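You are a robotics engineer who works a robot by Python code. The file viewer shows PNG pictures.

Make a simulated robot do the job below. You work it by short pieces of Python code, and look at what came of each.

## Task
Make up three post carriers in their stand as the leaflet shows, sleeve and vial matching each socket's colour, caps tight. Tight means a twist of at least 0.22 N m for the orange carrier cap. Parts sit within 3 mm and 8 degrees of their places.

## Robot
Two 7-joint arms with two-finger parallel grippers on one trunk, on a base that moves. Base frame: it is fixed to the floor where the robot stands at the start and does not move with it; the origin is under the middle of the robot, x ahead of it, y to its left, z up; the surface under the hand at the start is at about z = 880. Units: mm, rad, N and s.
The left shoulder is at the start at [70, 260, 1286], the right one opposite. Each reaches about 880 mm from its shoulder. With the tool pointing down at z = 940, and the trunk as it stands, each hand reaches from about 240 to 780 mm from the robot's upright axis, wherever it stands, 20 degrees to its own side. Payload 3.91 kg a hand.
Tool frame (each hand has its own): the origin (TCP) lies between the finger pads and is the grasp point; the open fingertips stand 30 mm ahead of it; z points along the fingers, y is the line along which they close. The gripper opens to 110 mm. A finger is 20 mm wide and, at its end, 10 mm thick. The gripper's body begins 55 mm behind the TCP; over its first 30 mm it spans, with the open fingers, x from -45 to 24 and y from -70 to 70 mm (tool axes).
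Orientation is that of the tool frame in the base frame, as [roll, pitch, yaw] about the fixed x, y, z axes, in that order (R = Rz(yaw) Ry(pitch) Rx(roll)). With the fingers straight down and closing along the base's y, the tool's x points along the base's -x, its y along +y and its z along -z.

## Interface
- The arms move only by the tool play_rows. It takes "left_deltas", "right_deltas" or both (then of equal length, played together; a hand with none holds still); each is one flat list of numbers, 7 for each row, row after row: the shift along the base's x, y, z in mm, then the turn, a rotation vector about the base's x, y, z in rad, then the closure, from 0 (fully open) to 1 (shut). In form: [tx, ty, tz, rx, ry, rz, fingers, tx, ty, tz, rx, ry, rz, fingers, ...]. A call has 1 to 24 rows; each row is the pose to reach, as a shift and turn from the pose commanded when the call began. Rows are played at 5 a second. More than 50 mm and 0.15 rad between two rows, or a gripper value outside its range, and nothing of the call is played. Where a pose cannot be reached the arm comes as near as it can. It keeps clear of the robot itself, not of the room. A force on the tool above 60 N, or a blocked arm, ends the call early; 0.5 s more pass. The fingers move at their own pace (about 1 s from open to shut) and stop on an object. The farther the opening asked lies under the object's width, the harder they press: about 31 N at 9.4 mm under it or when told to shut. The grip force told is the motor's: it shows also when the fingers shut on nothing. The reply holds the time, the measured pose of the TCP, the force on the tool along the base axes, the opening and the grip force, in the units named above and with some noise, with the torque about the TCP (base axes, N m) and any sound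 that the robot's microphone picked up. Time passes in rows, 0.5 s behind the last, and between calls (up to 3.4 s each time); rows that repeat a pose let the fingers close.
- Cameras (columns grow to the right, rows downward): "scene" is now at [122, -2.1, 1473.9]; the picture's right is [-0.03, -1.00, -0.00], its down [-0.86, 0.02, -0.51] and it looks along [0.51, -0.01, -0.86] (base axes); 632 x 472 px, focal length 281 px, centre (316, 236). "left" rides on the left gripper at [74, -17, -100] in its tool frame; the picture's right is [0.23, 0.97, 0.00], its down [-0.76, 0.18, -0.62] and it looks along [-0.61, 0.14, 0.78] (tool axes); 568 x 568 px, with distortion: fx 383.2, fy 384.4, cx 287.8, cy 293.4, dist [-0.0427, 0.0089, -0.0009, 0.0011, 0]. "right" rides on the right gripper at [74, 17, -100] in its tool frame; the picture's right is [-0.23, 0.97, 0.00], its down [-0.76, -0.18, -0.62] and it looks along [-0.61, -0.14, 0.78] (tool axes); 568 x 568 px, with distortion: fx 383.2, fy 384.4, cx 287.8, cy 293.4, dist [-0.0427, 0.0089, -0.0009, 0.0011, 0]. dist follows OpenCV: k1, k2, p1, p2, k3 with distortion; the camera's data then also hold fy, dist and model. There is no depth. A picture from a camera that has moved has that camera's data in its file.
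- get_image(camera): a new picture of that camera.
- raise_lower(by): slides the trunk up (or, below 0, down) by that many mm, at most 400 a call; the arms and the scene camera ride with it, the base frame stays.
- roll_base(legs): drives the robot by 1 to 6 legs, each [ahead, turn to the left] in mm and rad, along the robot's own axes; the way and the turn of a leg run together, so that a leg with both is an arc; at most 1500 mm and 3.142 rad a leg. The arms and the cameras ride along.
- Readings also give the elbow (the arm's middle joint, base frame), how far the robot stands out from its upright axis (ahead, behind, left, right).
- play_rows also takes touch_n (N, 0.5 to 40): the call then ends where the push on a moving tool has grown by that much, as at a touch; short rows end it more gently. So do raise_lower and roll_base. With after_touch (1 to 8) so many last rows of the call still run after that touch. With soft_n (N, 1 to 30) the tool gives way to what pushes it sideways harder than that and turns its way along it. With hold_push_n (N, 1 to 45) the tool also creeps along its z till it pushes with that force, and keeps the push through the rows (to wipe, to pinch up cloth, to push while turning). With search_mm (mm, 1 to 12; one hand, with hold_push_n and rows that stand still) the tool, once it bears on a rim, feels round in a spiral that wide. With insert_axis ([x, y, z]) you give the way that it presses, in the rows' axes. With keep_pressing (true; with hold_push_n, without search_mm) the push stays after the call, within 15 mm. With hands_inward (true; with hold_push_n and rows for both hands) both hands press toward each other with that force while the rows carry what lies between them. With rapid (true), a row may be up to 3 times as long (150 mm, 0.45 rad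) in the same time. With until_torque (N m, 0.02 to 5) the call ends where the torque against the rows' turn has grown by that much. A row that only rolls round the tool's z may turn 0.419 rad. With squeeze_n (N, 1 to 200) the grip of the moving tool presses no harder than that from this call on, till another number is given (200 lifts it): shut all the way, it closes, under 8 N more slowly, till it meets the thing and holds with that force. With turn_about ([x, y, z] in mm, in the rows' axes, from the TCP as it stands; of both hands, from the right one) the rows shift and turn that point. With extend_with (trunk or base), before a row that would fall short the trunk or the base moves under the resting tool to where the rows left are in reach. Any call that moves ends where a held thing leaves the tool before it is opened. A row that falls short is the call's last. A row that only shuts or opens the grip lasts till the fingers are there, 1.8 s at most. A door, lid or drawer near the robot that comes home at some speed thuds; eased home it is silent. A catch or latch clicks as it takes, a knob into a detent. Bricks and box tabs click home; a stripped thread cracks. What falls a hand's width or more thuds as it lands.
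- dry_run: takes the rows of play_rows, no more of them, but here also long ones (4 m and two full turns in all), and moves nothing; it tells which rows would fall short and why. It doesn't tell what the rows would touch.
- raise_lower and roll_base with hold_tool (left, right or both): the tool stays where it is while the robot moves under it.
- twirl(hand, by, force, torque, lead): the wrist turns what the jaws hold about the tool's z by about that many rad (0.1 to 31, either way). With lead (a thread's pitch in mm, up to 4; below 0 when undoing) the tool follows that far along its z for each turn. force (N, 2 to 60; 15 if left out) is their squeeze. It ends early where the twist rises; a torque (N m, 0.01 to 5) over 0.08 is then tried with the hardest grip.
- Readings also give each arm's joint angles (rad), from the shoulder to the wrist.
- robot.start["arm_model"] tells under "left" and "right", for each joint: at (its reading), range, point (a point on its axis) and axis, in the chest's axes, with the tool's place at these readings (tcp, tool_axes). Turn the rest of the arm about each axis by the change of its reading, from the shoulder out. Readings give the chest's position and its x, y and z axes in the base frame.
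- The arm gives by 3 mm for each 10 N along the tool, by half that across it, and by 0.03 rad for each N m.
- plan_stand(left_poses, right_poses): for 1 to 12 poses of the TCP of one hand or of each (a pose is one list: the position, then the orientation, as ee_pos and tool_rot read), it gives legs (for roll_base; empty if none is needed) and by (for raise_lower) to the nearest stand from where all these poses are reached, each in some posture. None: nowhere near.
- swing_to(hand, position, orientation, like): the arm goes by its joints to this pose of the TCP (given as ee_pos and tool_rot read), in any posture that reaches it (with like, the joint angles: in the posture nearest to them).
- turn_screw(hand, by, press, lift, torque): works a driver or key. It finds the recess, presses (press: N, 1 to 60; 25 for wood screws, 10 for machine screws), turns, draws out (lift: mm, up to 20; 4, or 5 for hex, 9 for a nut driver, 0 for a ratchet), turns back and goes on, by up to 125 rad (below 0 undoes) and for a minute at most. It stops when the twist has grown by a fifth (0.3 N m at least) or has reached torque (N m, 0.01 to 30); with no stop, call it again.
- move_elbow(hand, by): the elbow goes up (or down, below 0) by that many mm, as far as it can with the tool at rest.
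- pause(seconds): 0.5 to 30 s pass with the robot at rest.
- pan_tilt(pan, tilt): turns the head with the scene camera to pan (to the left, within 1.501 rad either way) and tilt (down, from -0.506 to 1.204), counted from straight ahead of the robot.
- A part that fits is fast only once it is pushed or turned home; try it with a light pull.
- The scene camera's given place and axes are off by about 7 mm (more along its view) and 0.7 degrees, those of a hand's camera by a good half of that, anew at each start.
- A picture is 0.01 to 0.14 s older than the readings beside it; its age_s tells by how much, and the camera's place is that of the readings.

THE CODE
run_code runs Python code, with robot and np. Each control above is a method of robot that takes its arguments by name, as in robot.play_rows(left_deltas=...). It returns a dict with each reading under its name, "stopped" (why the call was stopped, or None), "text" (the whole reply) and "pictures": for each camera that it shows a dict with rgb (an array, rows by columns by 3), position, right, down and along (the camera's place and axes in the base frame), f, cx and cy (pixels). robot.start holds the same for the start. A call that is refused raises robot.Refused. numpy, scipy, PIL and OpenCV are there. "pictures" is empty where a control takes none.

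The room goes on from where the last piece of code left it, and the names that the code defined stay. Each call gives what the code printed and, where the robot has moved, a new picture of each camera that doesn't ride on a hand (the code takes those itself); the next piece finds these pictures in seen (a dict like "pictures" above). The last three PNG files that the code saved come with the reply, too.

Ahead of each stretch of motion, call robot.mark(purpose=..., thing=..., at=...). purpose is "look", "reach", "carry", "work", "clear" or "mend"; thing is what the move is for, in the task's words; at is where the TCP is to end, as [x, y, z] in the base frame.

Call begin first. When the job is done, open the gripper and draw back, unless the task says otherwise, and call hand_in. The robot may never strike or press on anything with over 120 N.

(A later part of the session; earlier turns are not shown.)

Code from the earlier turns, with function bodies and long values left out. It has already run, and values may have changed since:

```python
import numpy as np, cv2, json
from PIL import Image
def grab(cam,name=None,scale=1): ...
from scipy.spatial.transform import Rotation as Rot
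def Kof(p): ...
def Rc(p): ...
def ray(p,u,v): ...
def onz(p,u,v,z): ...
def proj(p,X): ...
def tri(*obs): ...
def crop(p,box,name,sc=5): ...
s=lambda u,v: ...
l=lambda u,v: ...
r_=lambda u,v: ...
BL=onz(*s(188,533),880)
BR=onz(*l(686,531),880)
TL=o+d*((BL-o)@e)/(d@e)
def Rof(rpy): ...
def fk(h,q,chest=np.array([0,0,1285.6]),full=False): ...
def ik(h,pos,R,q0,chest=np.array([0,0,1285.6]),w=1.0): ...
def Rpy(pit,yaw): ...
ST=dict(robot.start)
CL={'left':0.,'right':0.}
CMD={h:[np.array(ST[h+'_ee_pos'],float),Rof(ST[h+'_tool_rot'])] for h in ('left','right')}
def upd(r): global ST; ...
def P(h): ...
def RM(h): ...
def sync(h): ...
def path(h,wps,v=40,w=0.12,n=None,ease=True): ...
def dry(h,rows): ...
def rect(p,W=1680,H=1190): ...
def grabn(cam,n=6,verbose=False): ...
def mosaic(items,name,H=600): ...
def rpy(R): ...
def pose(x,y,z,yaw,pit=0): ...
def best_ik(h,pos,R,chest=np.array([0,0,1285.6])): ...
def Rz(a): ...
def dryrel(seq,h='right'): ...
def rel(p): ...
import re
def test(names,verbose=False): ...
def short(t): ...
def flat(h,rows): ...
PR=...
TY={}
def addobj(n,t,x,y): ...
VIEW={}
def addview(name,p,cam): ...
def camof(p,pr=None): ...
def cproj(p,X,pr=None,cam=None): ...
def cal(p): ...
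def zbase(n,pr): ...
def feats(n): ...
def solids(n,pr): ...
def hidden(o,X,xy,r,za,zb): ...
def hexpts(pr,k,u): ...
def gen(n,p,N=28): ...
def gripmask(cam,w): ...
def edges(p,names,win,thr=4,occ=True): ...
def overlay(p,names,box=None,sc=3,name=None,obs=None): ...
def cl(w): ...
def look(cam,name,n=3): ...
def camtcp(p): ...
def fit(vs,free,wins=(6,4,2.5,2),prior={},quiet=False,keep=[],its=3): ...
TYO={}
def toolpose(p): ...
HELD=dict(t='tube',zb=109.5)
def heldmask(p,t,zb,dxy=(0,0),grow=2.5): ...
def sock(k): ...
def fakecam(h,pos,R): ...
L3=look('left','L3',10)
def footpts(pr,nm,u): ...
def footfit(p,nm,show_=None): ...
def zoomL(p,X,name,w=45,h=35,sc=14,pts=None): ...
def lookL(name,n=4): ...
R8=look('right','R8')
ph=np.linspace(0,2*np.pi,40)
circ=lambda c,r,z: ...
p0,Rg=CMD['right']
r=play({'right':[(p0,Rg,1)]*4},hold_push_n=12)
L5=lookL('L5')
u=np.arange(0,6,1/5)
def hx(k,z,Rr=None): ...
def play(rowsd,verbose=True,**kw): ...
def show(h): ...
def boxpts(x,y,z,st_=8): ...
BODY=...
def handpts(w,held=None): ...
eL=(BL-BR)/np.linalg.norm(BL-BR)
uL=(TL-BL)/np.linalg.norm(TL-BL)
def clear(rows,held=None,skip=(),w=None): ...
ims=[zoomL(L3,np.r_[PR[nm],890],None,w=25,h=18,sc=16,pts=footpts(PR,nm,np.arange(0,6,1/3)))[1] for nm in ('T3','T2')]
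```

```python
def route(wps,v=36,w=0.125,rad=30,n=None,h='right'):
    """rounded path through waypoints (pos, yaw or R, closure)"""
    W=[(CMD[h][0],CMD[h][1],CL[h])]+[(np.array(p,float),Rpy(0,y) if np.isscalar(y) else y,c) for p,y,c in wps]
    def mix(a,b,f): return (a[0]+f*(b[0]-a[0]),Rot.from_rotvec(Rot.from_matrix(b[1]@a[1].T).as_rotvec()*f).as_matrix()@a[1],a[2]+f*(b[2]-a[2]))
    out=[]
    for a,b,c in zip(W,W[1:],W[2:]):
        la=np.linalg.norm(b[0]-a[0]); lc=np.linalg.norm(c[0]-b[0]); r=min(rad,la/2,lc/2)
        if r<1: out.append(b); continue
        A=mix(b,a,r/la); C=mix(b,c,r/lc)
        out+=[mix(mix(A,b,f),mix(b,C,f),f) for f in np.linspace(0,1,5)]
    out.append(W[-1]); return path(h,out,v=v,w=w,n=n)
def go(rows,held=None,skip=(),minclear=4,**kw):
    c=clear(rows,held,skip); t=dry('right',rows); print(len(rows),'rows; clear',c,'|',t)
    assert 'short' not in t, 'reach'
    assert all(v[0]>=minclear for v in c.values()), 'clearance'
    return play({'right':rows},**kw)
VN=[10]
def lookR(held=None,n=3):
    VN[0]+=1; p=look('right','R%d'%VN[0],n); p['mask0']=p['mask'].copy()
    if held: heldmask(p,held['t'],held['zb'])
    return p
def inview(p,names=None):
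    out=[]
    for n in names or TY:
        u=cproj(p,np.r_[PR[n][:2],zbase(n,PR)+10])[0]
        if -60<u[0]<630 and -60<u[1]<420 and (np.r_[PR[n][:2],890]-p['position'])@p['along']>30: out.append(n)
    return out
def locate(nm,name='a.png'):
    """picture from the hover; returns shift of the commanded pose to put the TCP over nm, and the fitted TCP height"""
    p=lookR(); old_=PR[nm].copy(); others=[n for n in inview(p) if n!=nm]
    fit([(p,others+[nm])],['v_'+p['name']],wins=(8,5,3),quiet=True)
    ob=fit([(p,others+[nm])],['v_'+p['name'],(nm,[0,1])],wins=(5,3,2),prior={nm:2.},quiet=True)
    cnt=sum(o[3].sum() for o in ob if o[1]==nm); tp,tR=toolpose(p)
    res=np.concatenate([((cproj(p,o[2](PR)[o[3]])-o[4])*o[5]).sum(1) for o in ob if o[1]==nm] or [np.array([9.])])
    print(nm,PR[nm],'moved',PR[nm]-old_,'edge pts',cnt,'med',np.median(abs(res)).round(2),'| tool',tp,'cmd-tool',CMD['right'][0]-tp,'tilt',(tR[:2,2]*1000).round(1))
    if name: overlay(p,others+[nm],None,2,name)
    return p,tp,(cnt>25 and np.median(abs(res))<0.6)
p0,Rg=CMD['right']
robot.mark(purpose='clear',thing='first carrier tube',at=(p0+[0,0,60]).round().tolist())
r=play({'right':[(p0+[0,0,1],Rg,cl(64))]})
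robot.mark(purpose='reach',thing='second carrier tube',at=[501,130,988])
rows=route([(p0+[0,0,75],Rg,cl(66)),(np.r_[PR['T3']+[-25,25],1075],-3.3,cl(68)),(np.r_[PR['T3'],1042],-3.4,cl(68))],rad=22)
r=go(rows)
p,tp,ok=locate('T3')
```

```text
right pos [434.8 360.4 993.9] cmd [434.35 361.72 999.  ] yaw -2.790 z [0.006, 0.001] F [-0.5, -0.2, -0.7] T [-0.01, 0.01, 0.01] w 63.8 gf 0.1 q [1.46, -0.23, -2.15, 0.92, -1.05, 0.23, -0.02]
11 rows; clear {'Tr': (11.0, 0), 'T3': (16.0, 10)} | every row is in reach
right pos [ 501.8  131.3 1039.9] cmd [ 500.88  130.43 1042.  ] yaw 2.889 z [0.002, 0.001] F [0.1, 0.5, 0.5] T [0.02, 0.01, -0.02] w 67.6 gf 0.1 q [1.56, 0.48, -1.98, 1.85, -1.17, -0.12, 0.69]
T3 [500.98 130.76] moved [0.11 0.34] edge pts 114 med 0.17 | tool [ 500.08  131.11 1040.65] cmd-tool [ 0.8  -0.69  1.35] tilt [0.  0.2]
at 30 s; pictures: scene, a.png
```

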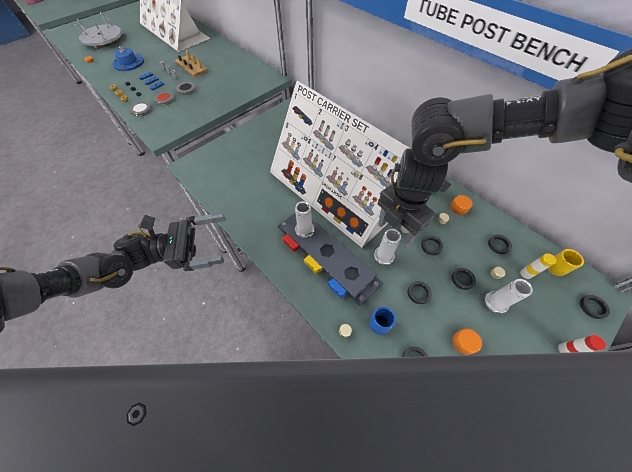

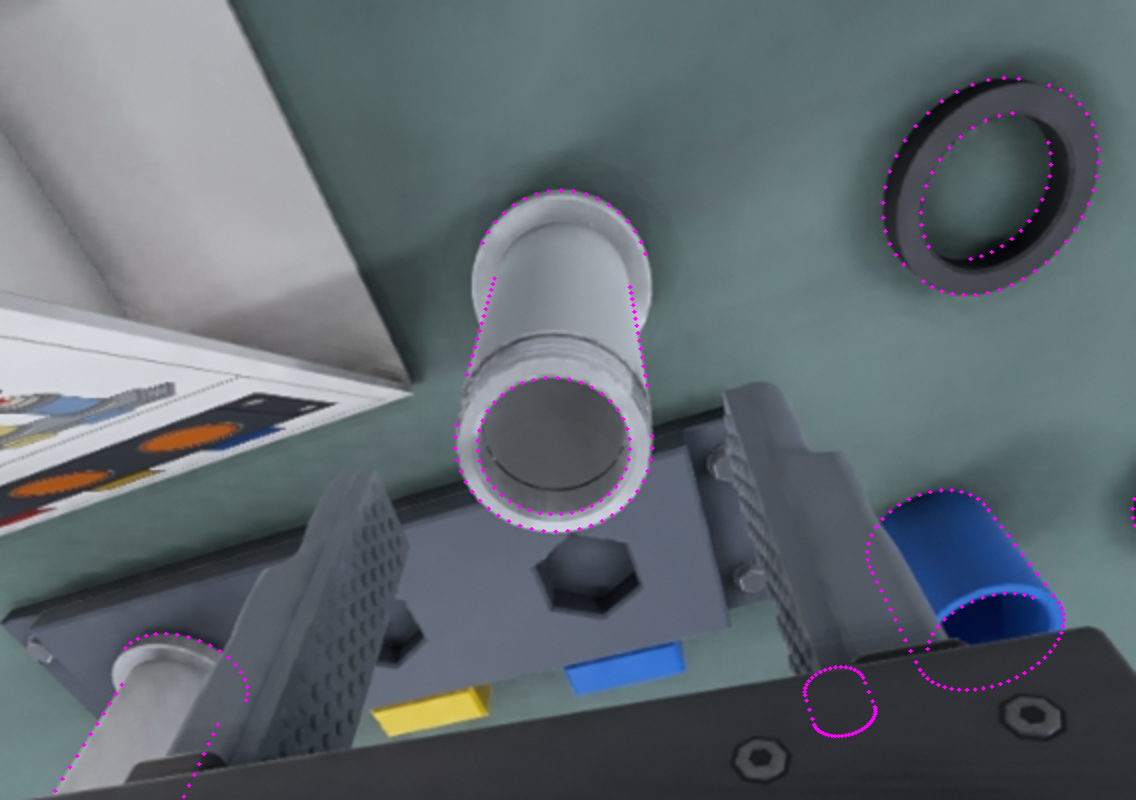

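```python
def grasp(nm,tp,z,w,sq,v=24):
    d=np.r_[PR[nm][:2],z]-tp; p0,Rg=CMD['right']; tg=p0+d
    mid=p0+[d[0],d[1],d[2]*.35]
    rows=route([(mid,Rg,cl(w+2)),(tg,Rg,cl(w))],v=v,rad=5)+[(tg,Rg,1.0)]
    print('clear',clear(rows[:-1],skip=()))
    r=play({'right':rows},squeeze_n=sq); return r
def taken(nm,zb):
    global HELD
    HELD=dict(t=TY[nm],zb=zb,nm=nm); TYO[nm]=TY.pop(nm)
r=grasp('T3',tp,988,60,25); assert 39<r['right_width']<44
taken('T3',988-PR['z0'][0])
robot.mark(purpose='carry',thing='second carrier tube to the yellow socket',at=[416,268,999])
p0,Rg=CMD['right']; tg=sock(1)+[0,0,HELD['zb']+20]+[.8,-.7,1]
rows=route([(p0+[-5,0,55],-3.35,1),(np.r_[tg[:2]+[15,-30],tg[2]+14],-2.93,1),(tg,-2.835,1)],v=26,rad=25)
r=go(rows,HELD)
def measure_tube(k):
    p=lookR(HELD); ph_=dict(p); ph_['mask']=p['mask0']; ph_['objs']=[]
    VN[0]+=1; q=lookL('L%d'%VN[0],8)
    hexes=['hex%d'%j for j in range(k+1)]; oth=[n for n in inview(p)]
    fit([(p,hexes+oth)],['v_'+p['name']],wins=(6,3,2),quiet=True)
    tp,tR=toolpose(p); addobj('H','tube',0,0); PR['H']=tp+tR@[0,0,HELD['zb']]; print('by tool',PR['H']-sock(k))
    q['objs']=list(TY); qh=dict(q); qh['mask']=q['mask'].copy(); qh['mask'][:int(cproj(q,tp+[0,0,-34])[0,1])]=1
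    Ln=hexes+[n for n in ('R2','R3','c2','slb','R1','vr','T2') if n in TY]
    fit([(q,Ln)],['v_'+q['name']],wins=(3,2),quiet=True)
    fit([(p,hexes+oth),(ph_,['H']),(q,Ln),(qh,['H'])],['H','v_'+p['name'],'v_'+q['name']],wins=(3,2,2),quiet=True)
    b=footfit(q,'H'); print('H - socket',PR['H']-sock(k),np.round(b[:4],1).tolist(),'tilt',(toolpose(p)[1][:2,2]*1000).round(1))
    PR['foot_H']=np.array([np.radians(b[0][1]),b[0][2]]); u=np.arange(0,6,1/4)
    zoomL(q,sock(k)+[0,0,20],'a.png',w=40,h=30,sc=14,pts=np.vstack([footpts(PR,'H',u)+[0,0,b[0][3]],hx(k,902.5,23)]))
    overlay(p,hexes+oth+['H'],None,2,'b.png'); TY.pop('H')
    return sock(k)-PR['H'],(49.4-b[0][1]+30)%60-30
dd,da=measure_tube(1); print(dd,da)
```

```text
clear {'T3': (8.5, 3)}
right pos [500.9 128.2 987.3] cmd [501.78 130.08 989.35] yaw 2.882 z [0.0, -0.006] F [0.3, -0.8, 1.0] T [-0.06, 0.05, 0.0] w 41.8 gf 24.9 q [1.45, 0.46, -2.01, 1.74, -1.1, -0.19, 0.61]
10 rows; clear {'table': (7.5, 0)} | every row is in reach
right pos [ 416.8  265.3 1024.2] cmd [ 416.82  267.1  1030.68] yaw -2.834 z [0.002, -0.004] F [0.5, -0.4, -1.5] T [0.0, -0.02, 0.0] w 41.7 gf 24.6 q [1.52, 0.05, -2.0, 1.53, -1.14, -0.04, 0.26]
by tool [-1.47 -1.89 14.93]
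H - socket [-0.74 -1.68 16.44] [[203.8, 51.5, 21.0, 0.4], [203.7, 51.0, 21.0, 0.4], [203.3, 50.5, 21.0, 0.4], [203.2, 52.0, 21.0, 0.4]] tilt [ 1.6 -2.4]
[  0.74   1.68 -16.44] -2.1000000000000014
at 35 s; pictures: scene, a.png, b.png
```

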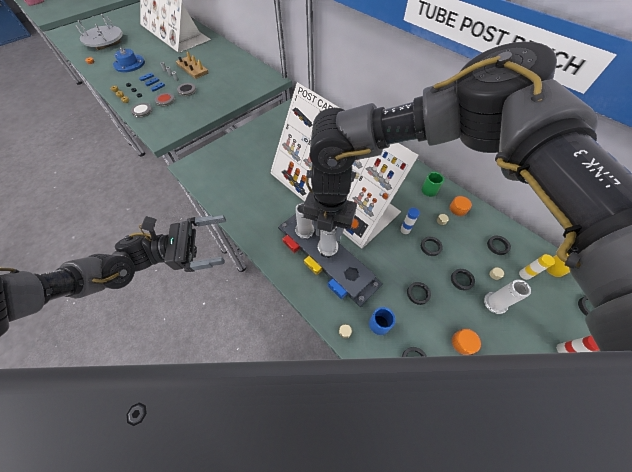

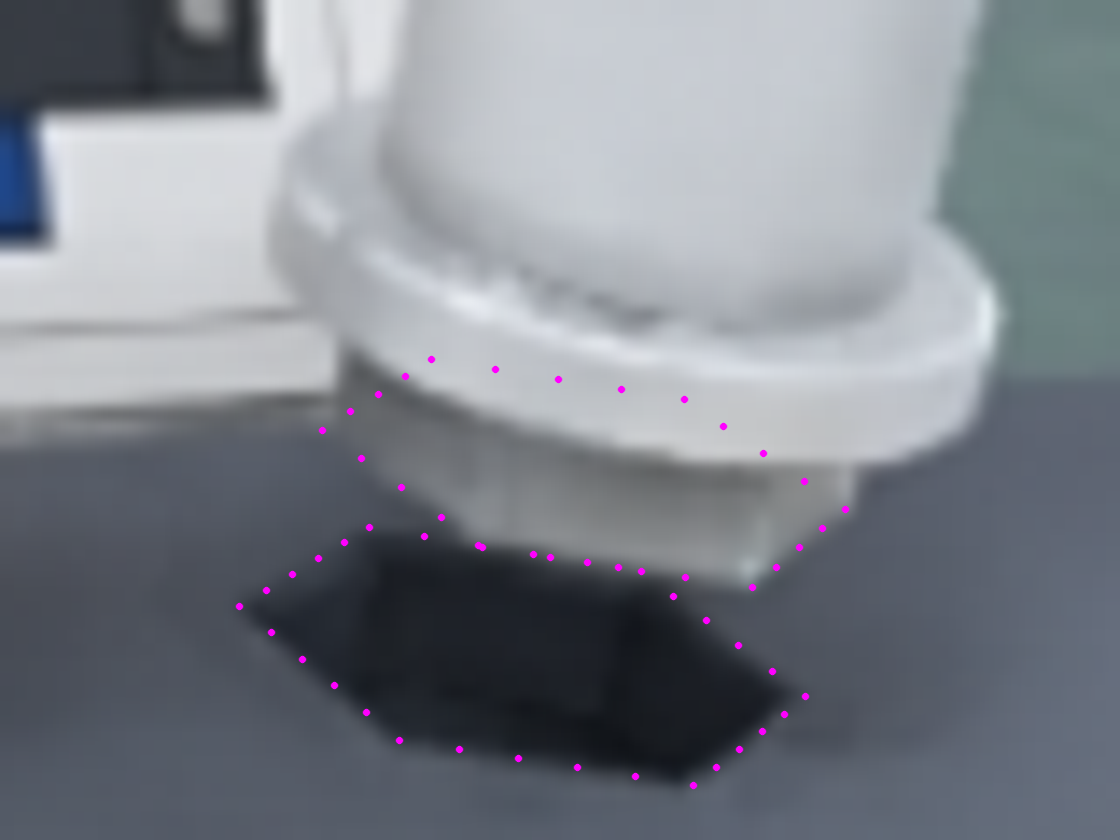

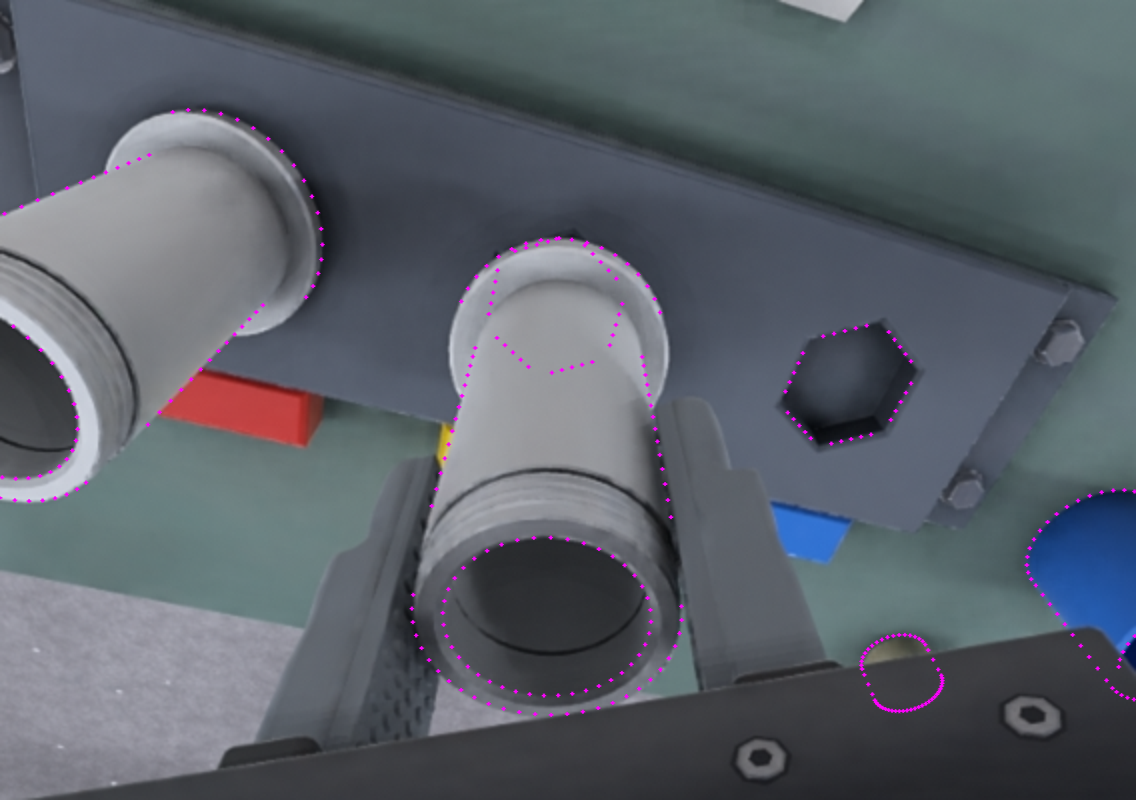

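```python
pa=VIEW['R12']; print(camtcp(pa)[0],toolpose(pa)[0])
dd,da=measure_tube(1); print(dd,da); pb=VIEW['R%d'%(VN[0]-1)]; print(camtcp(pb)[0],toolpose(pb)[0], robot.get_image(camera='right')['taken'])
```

```text
[ 414.88  264.69 1023.25] [ 414.36  266.19 1024.58]
by tool [-1.47 -1.89 14.93]
H - socket [-0.74 -1.68 16.44] [[208.0, 51.5, 21.0, 0.4], [207.9, 51.0, 21.0, 0.4], [207.6, 50.5, 21.0, 0.4], [207.5, 52.0, 21.0, 0.4]] tilt [ 1.6 -2.4]
[  0.74   1.68 -16.44] -2.1000000000000014
[ 414.88  264.69 1023.25] [ 414.37  266.19 1024.58]
at 35 s; pictures: a.png, b.png
```

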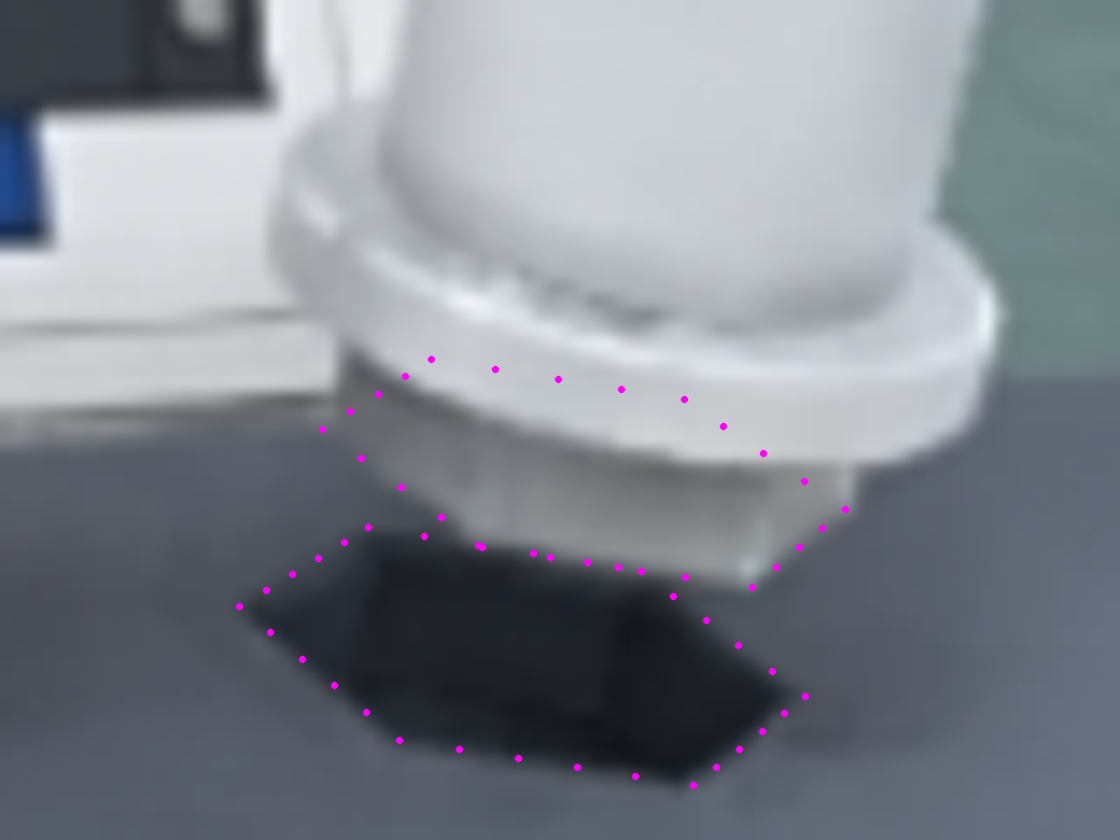

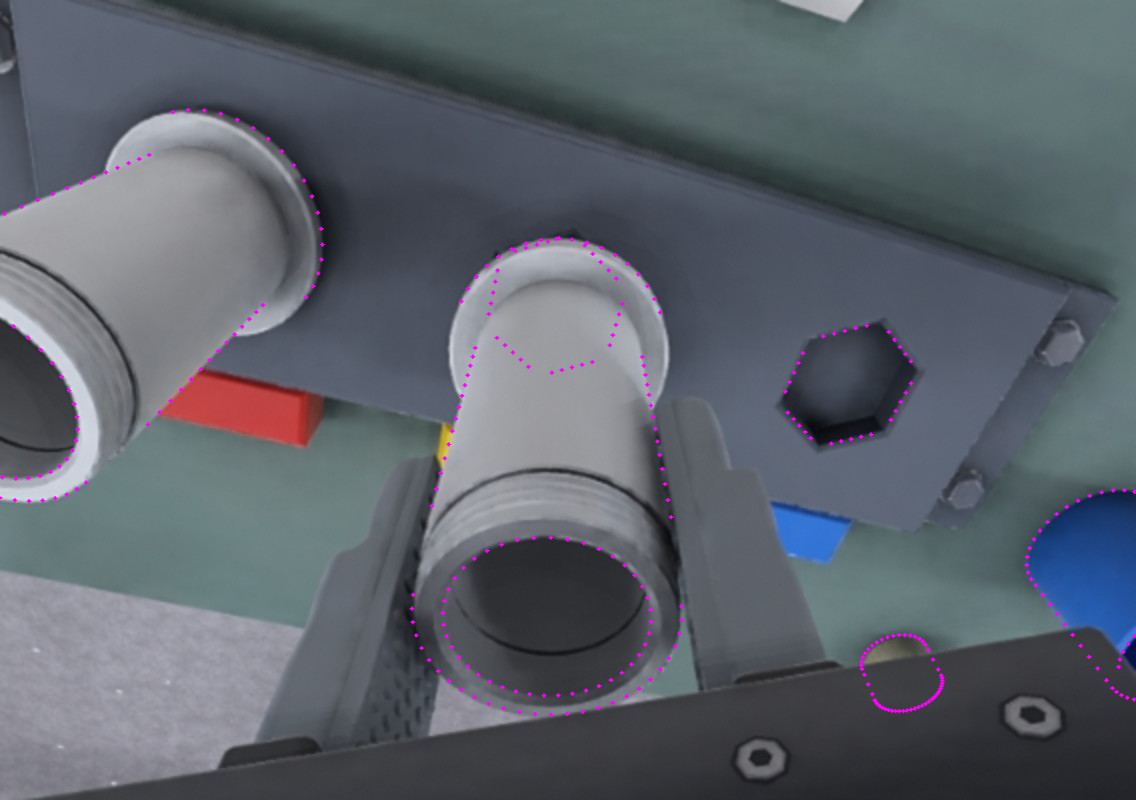

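```python
def insert_tube(dd,da,k):
    p0,Rg=CMD['right']; d=np.r_[dd[:2],0]; zs=[dd[2]*.25,dd[2]*.5,dd[2]*.72,dd[2]*.9]+[dd[2]-x for x in (1,4,7,9.5,11.5,13.5,15.5,17.5)]
    fs=[.5,1]+[1]*10
    r=play({'right':[(p0+d*f+[0,0,z],Rz(np.radians(da)*f)@Rg,1) for f,z in zip(fs,zs)]},touch_n=7)
    VN[0]+=1; q=lookL('L%d'%VN[0]); addobj('H','tube',0,0); PR['H']=np.r_[sock(k)[:2],890.5]
    p=lookR(HELD); fit([(p,['hex%d'%j for j in range(k)]+inview(p,[n for n in TY if n!='H']))],['v_'+p['name']],wins=(6,3,2),quiet=True)
    ph_=dict(p); ph_['mask']=p['mask0']; ph_['objs']=[]
    fit([(ph_,['H'])],['H'],wins=(4,3,2),quiet=True); print('H-socket',PR['H']-sock(k)); TY.pop('H')
    zoomL(q,sock(k)+[0,0,10],'a.png',w=50,h=35,sc=11,pts=np.vstack([circ(sock(k),28,903.8)]))
    return p
p=insert_tube(dd,da,1)
```

```text
>> stopped in row 12 (right hand): the force on the tool changed by as much as was asked; the commanded pose now lies on the row's line, as far along as the tool got
right pos [417.6 267.  996. ] cmd [417.56 268.78 996.73] yaw -2.870 z [-0.003, -0.0] F [-2.6, 0.4, -0.2] T [-0.01, 0.17, 0.01] w 41.7 gf 24.5 q [1.46, 0.04, -2.01, 1.46, -1.12, -0.06, 0.24]
H-socket [  0.51   0.09 -11.62]
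at 38 s; pictures: scene, a.png
```

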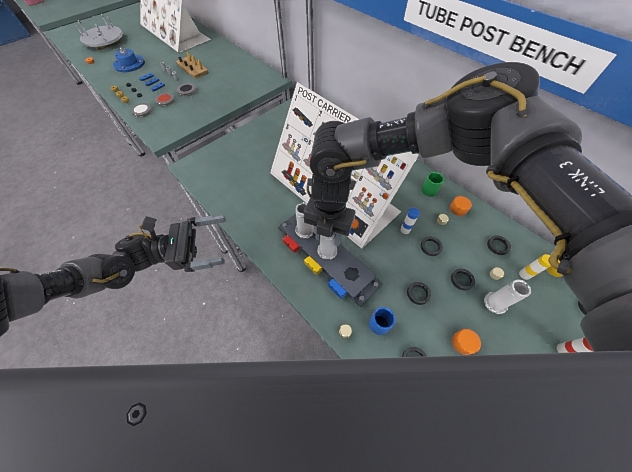

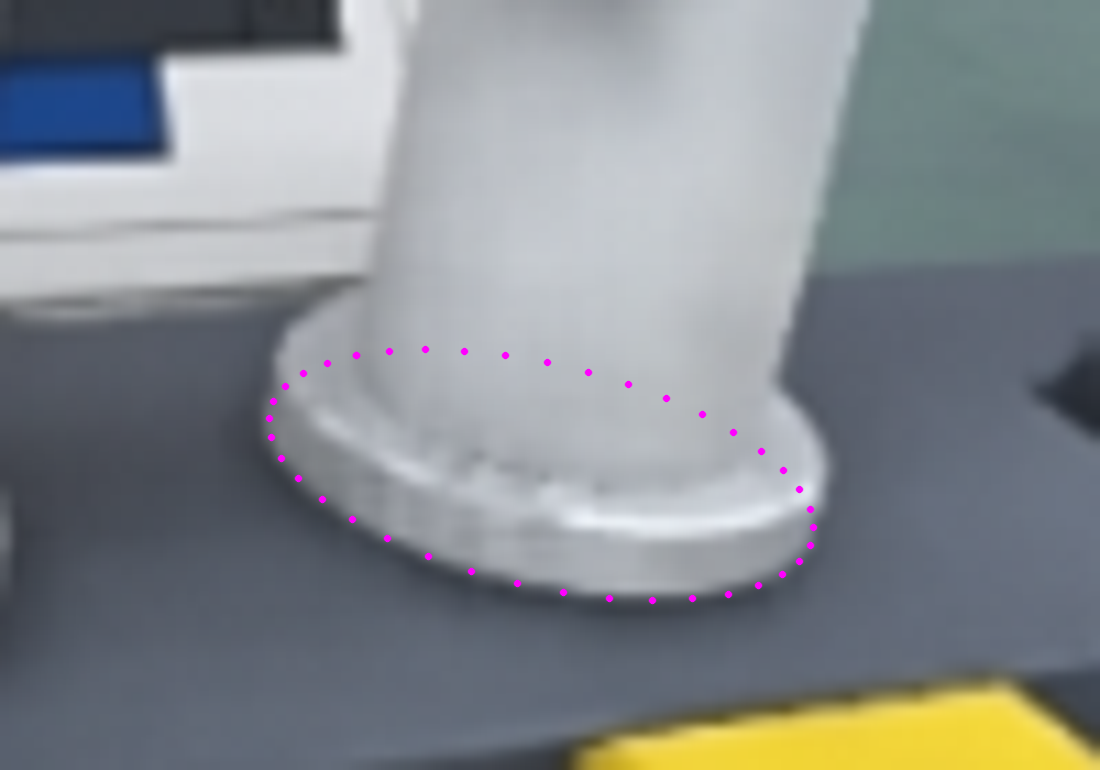

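```python
def release(w,thing,dz=0):
    global HELD
    p0,Rg=CMD['right']; robot.mark(purpose='clear',thing=thing,at=(p0+[0,0,60]).round().tolist())
    r=play({'right':[(p0+[0,0,dz],Rg,cl(w))]},verbose=False); HELD=None; return CMD['right']
addobj('Ty','tube',0,0); PR['Ty']=np.r_[sock(1)[:2],890.3]
p0,Rg=release(64,'second carrier tube')
robot.mark(purpose='reach',thing='third carrier tube',at=[551,-169,988])
rows=route([(p0+[0,0,75],Rg,cl(66)),(np.r_[PR['T2']+[-15,45],1068],-3.35,cl(68)),(np.r_[PR['T2'],1042],-3.4,cl(68))],rad=22,v=40)
r=go(rows)
p,tp,ok=locate('T2')
```

```text
15 rows; clear {'Ty': (10.7, 0), 'T2': (15.1, 14), 'Tr': (24.0, 0)} | every row is in reach
right pos [ 551.8 -170.6 1040.9] cmd [ 551.37 -168.97 1042.  ] yaw 2.885 z [-0.003, -0.001] F [-0.2, -0.6, -0.3] T [0.03, 0.01, 0.0] w 67.6 gf 0.1 q [1.56, 1.34, -2.06, 2.12, -1.14, -0.25, 0.07]
T2 [ 551.51 -169.03] moved [ 0.13 -0.05] edge pts 113 med 0.18 | tool [ 550.78 -171.23 1041.24] cmd-tool [0.59 2.26 0.76] tilt [-2.8 -0.6]
at 42 s; pictures: scene, a.png
```

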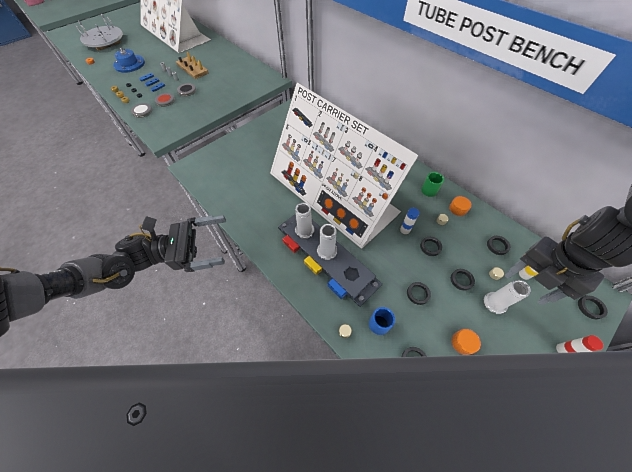

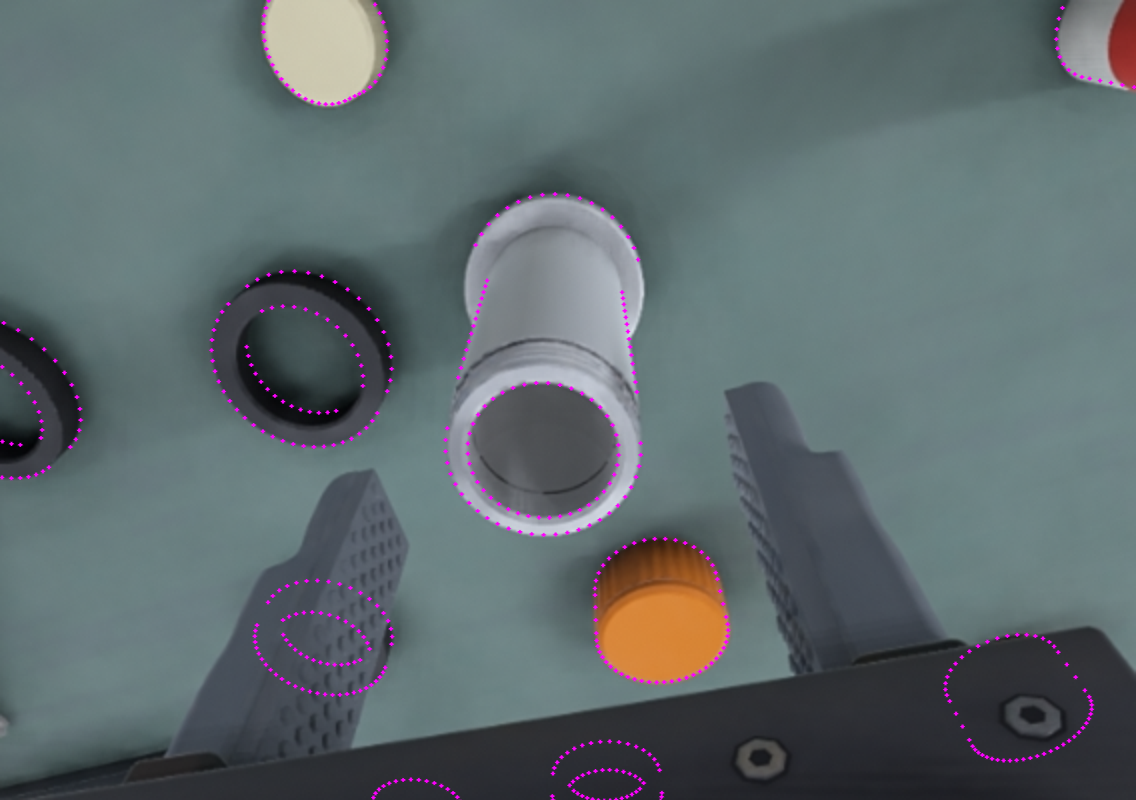

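```python
assert ok
r=grasp('T2',tp,988,60,25); assert 39<r['right_width']<44
taken('T2',988-PR['z0'][0])
robot.mark(purpose='carry',thing='third carrier tube to the blue socket',at=[398,174,999])
p0,Rg=CMD['right']; tg=sock(0)+[0,0,HELD['zb']+20]+[.8,1,2]
rows=route([(p0+[-3,8,60],-3.38,1),(np.r_[tg[:2]+[18,-45],tg[2]+16],-2.9,1),(tg,-2.835,1)],v=36,rad=28)
r=go(rows,HELD)
dd,da=measure_tube(0); print(dd,da)
```

```text
clear {'T2': (6.6, 3)}
right pos [ 551.  -167.4  988.1] cmd [ 552.1  -166.77  988.76] yaw 2.881 z [0.004, -0.0] F [0.5, -0.7, 1.6] T [-0.03, 0.03, -0.01] w 41.6 gf 24.8 q [1.44, 1.26, -2.12, 2.01, -0.96, -0.31, 0.01]
14 rows; clear {'table': (9.4, 0)} | every row is in reach
right pos [ 398.8  173.8 1031.3] cmd [ 399.32  175.41 1031.68] yaw -2.836 z [0.002, 0.006] F [0.1, 0.4, -0.8] T [0.0, -0.01, -0.02] w 41.6 gf 24.1 q [1.5, 0.24, -1.97, 1.92, -1.2, -0.21, 0.44]
by tool [-1.62  0.83 21.87]
H - socket [-0.22  0.63 22.18] [[122.4, 43.5, 21.0, 0.8], [122.3, 43.0, 21.0, 0.8], [122.2, 44.0, 21.0, 0.8], [122.2, 42.5, 21.0, 0.8]] tilt [2.8 3.7]
[  0.22  -0.63 -22.18] 5.899999999999999
at 48 s; pictures: scene, a.png, b.png
```

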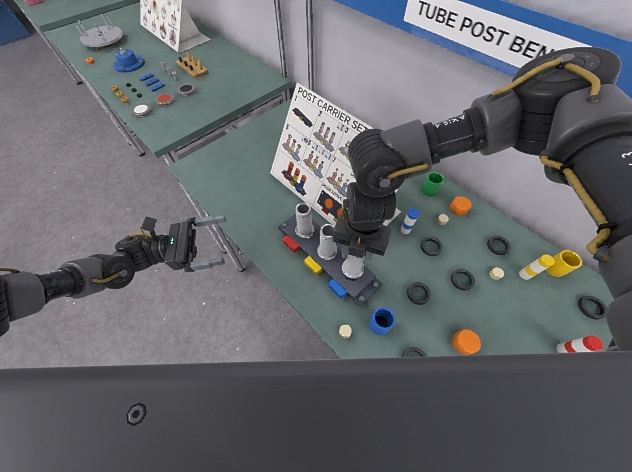

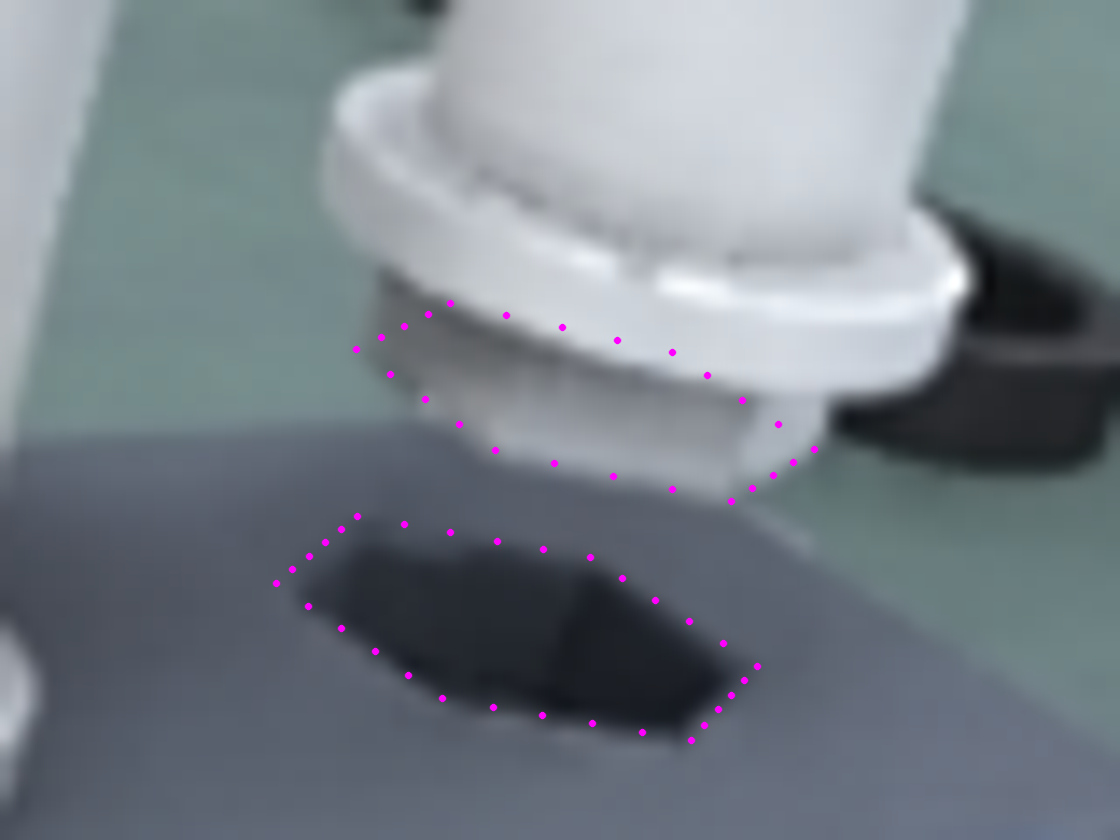

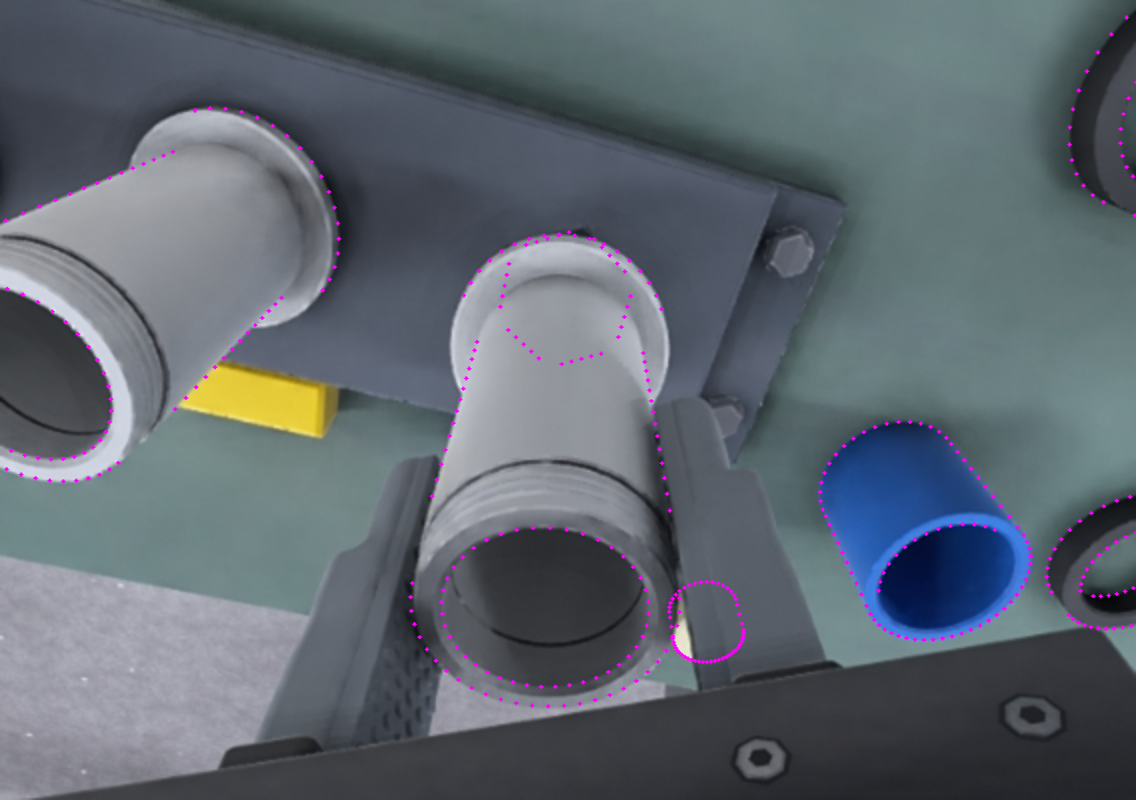

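```python
p=insert_tube(dd+[0.2,0.2,0],da-0.5,0)
```

```text
>> stopped in row 12 (right hand): the force on the tool changed by as much as was asked; the commanded pose now lies on the row's line, as far along as the tool got
right pos [399.3 174.1 997.5] cmd [399.74 174.98 997.5 ] yaw -2.743 z [0.0, 0.002] F [0.5, -1.2, 0.5] T [-0.02, 0.01, 0.02] w 41.6 gf 24.5 q [1.44, 0.23, -2.01, 1.85, -1.15, -0.25, 0.29]
H-socket [ -0.56  -0.22 -11.04]
at 50 s; pictures: scene, a.png
```

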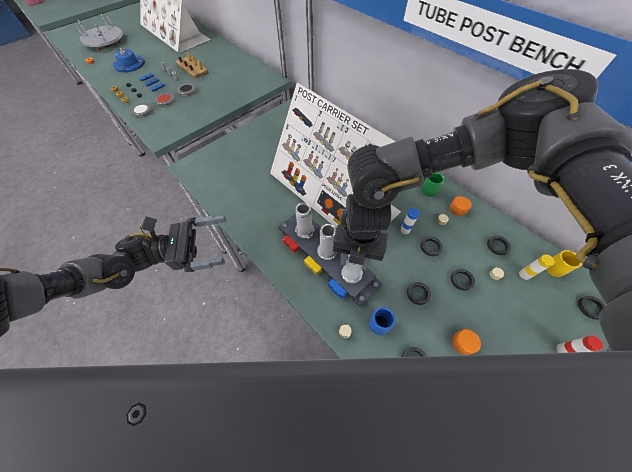

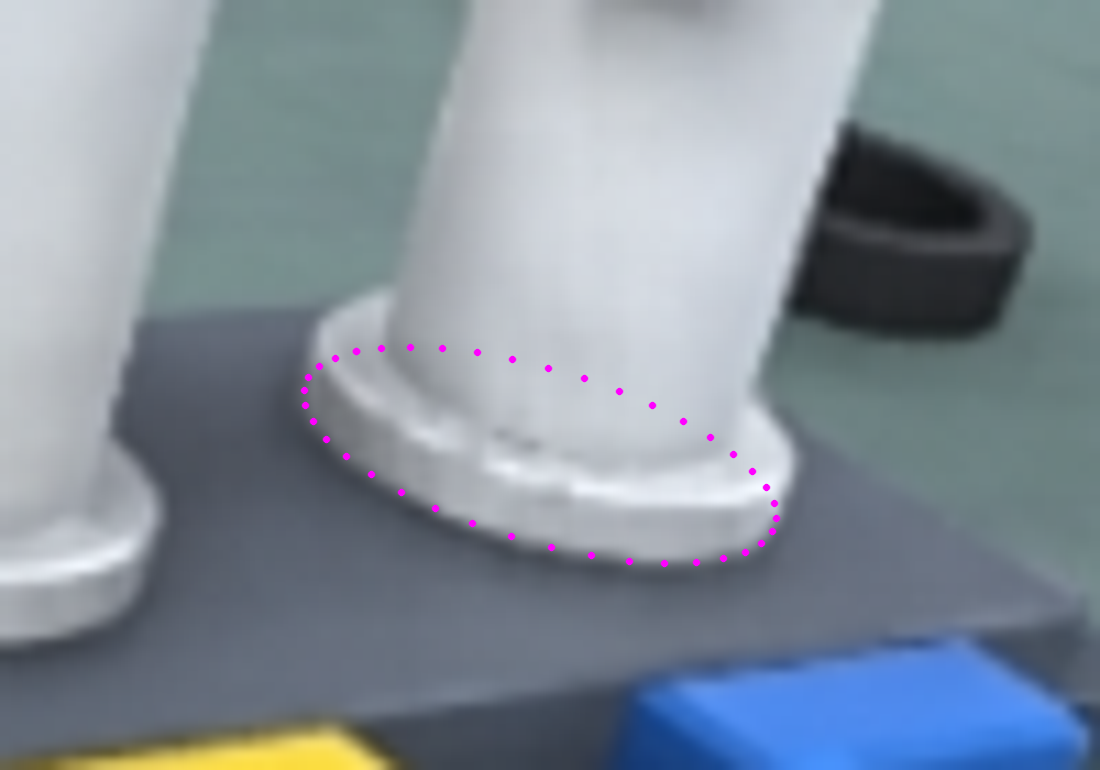

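```python
addobj('Tb','tube',0,0); PR['Tb']=np.r_[sock(0)[:2],890.3]; PR['tube'][6]=20.7
LOOKP=np.array([745,-85,1070.]); LOOKR=Rpy(-0.6,-4.55)
print(cproj(fakecam('right',LOOKP,LOOKR),[(700,200,880),(900,200,880),(760,600,880),(960,600,880),(813,131,910),(735,-122,885)]).round().tolist())
p0,Rg=CMD['right']
rows=route([(p0+[0,0,75],Rg,cl(66)),((560,40,1085),Rpy(-0.25,-3.6),cl(85)),(LOOKP,LOOKR,cl(95))],rad=22,v=40,w=0.135)
CL['right']=cl(64); print(len(rows),clear(rows),dry('right',route([(p0+[0,0,75],Rg,cl(66)),((560,40,1085),Rpy(-0.25,-3.6),cl(85)),(LOOKP,LOOKR,cl(95)),((735,-122,960),-4.55,.2),((735,-122,912),-4.55,.2)],v=50,w=.15))); CL['right']=1.
```

```text
[[308.0, 207.0], [143.0, 230.0], [278.0, 305.0], [187.0, 317.0], [202.0, 213.0], [240.0, -174.0]]
18 {'Tb': (0.0, 0), 'wall': (3.1, 17)} every row is in reach
at 50 s; pictures: scene
```

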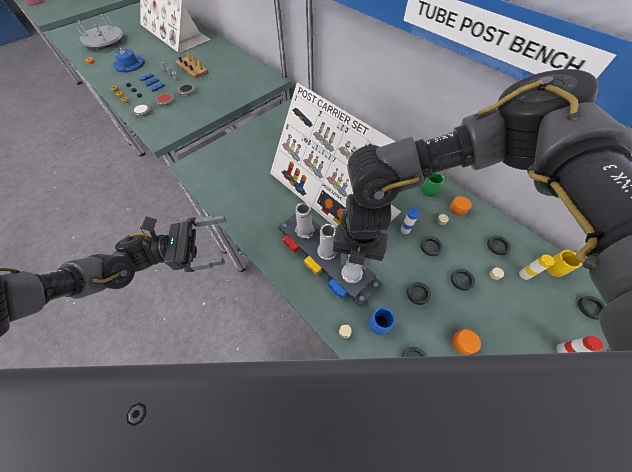

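```python
LOOKP=np.array([722,-75,1065.]); LOOKR=Rpy(-0.55,-4.72)
print(cproj(fakecam('right',LOOKP,LOOKR),[(700,200,880),(900,200,880),(760,600,880),(960,600,880),(813,131,910),(735,-122,885)]).round().tolist())
p0,Rg=release(64,'third carrier tube')
robot.mark(purpose='reach',thing='lower ring for the red carrier (looking behind the leaflet on the way)',at=[735,-122,912])
rows=route([(p0+[0,0,75],Rg,cl(66)),((560,40,1085),Rpy(-0.25,-3.7),cl(85)),(LOOKP,LOOKR,cl(90))],rad=22,v=40,w=0.135)
r=go(rows)
p=lookR(); Image.fromarray(p['rgb'][:400][::-1,::-1]).resize((1420,1000),Image.LANCZOS).save('a.png')
q=lookL('Lt',6); overlay(q,['Tr','Ty','Tb'],None,2.6,'b.png')
```

```text
[[332.0, 215.0], [173.0, 249.0], [323.0, 316.0], [234.0, 332.0], [219.0, 229.0], [171.0, -155.0]]
19 rows; clear {'Tb': (11.2, 0)} | every row is in reach
right pos [ 724.   -77.9 1063.8] cmd [ 722.  -75. 1065.] yaw 1.568 z [0.001, 0.523] F [-0.2, -0.1, 1.3] T [0.01, 0.0, 0.0] w 89.5 gf 0.0 q [1.39, 1.24, -1.79, 1.46, -0.73, 0.32, 0.95]
at 55 s; pictures: scene, a.png, b.png
```

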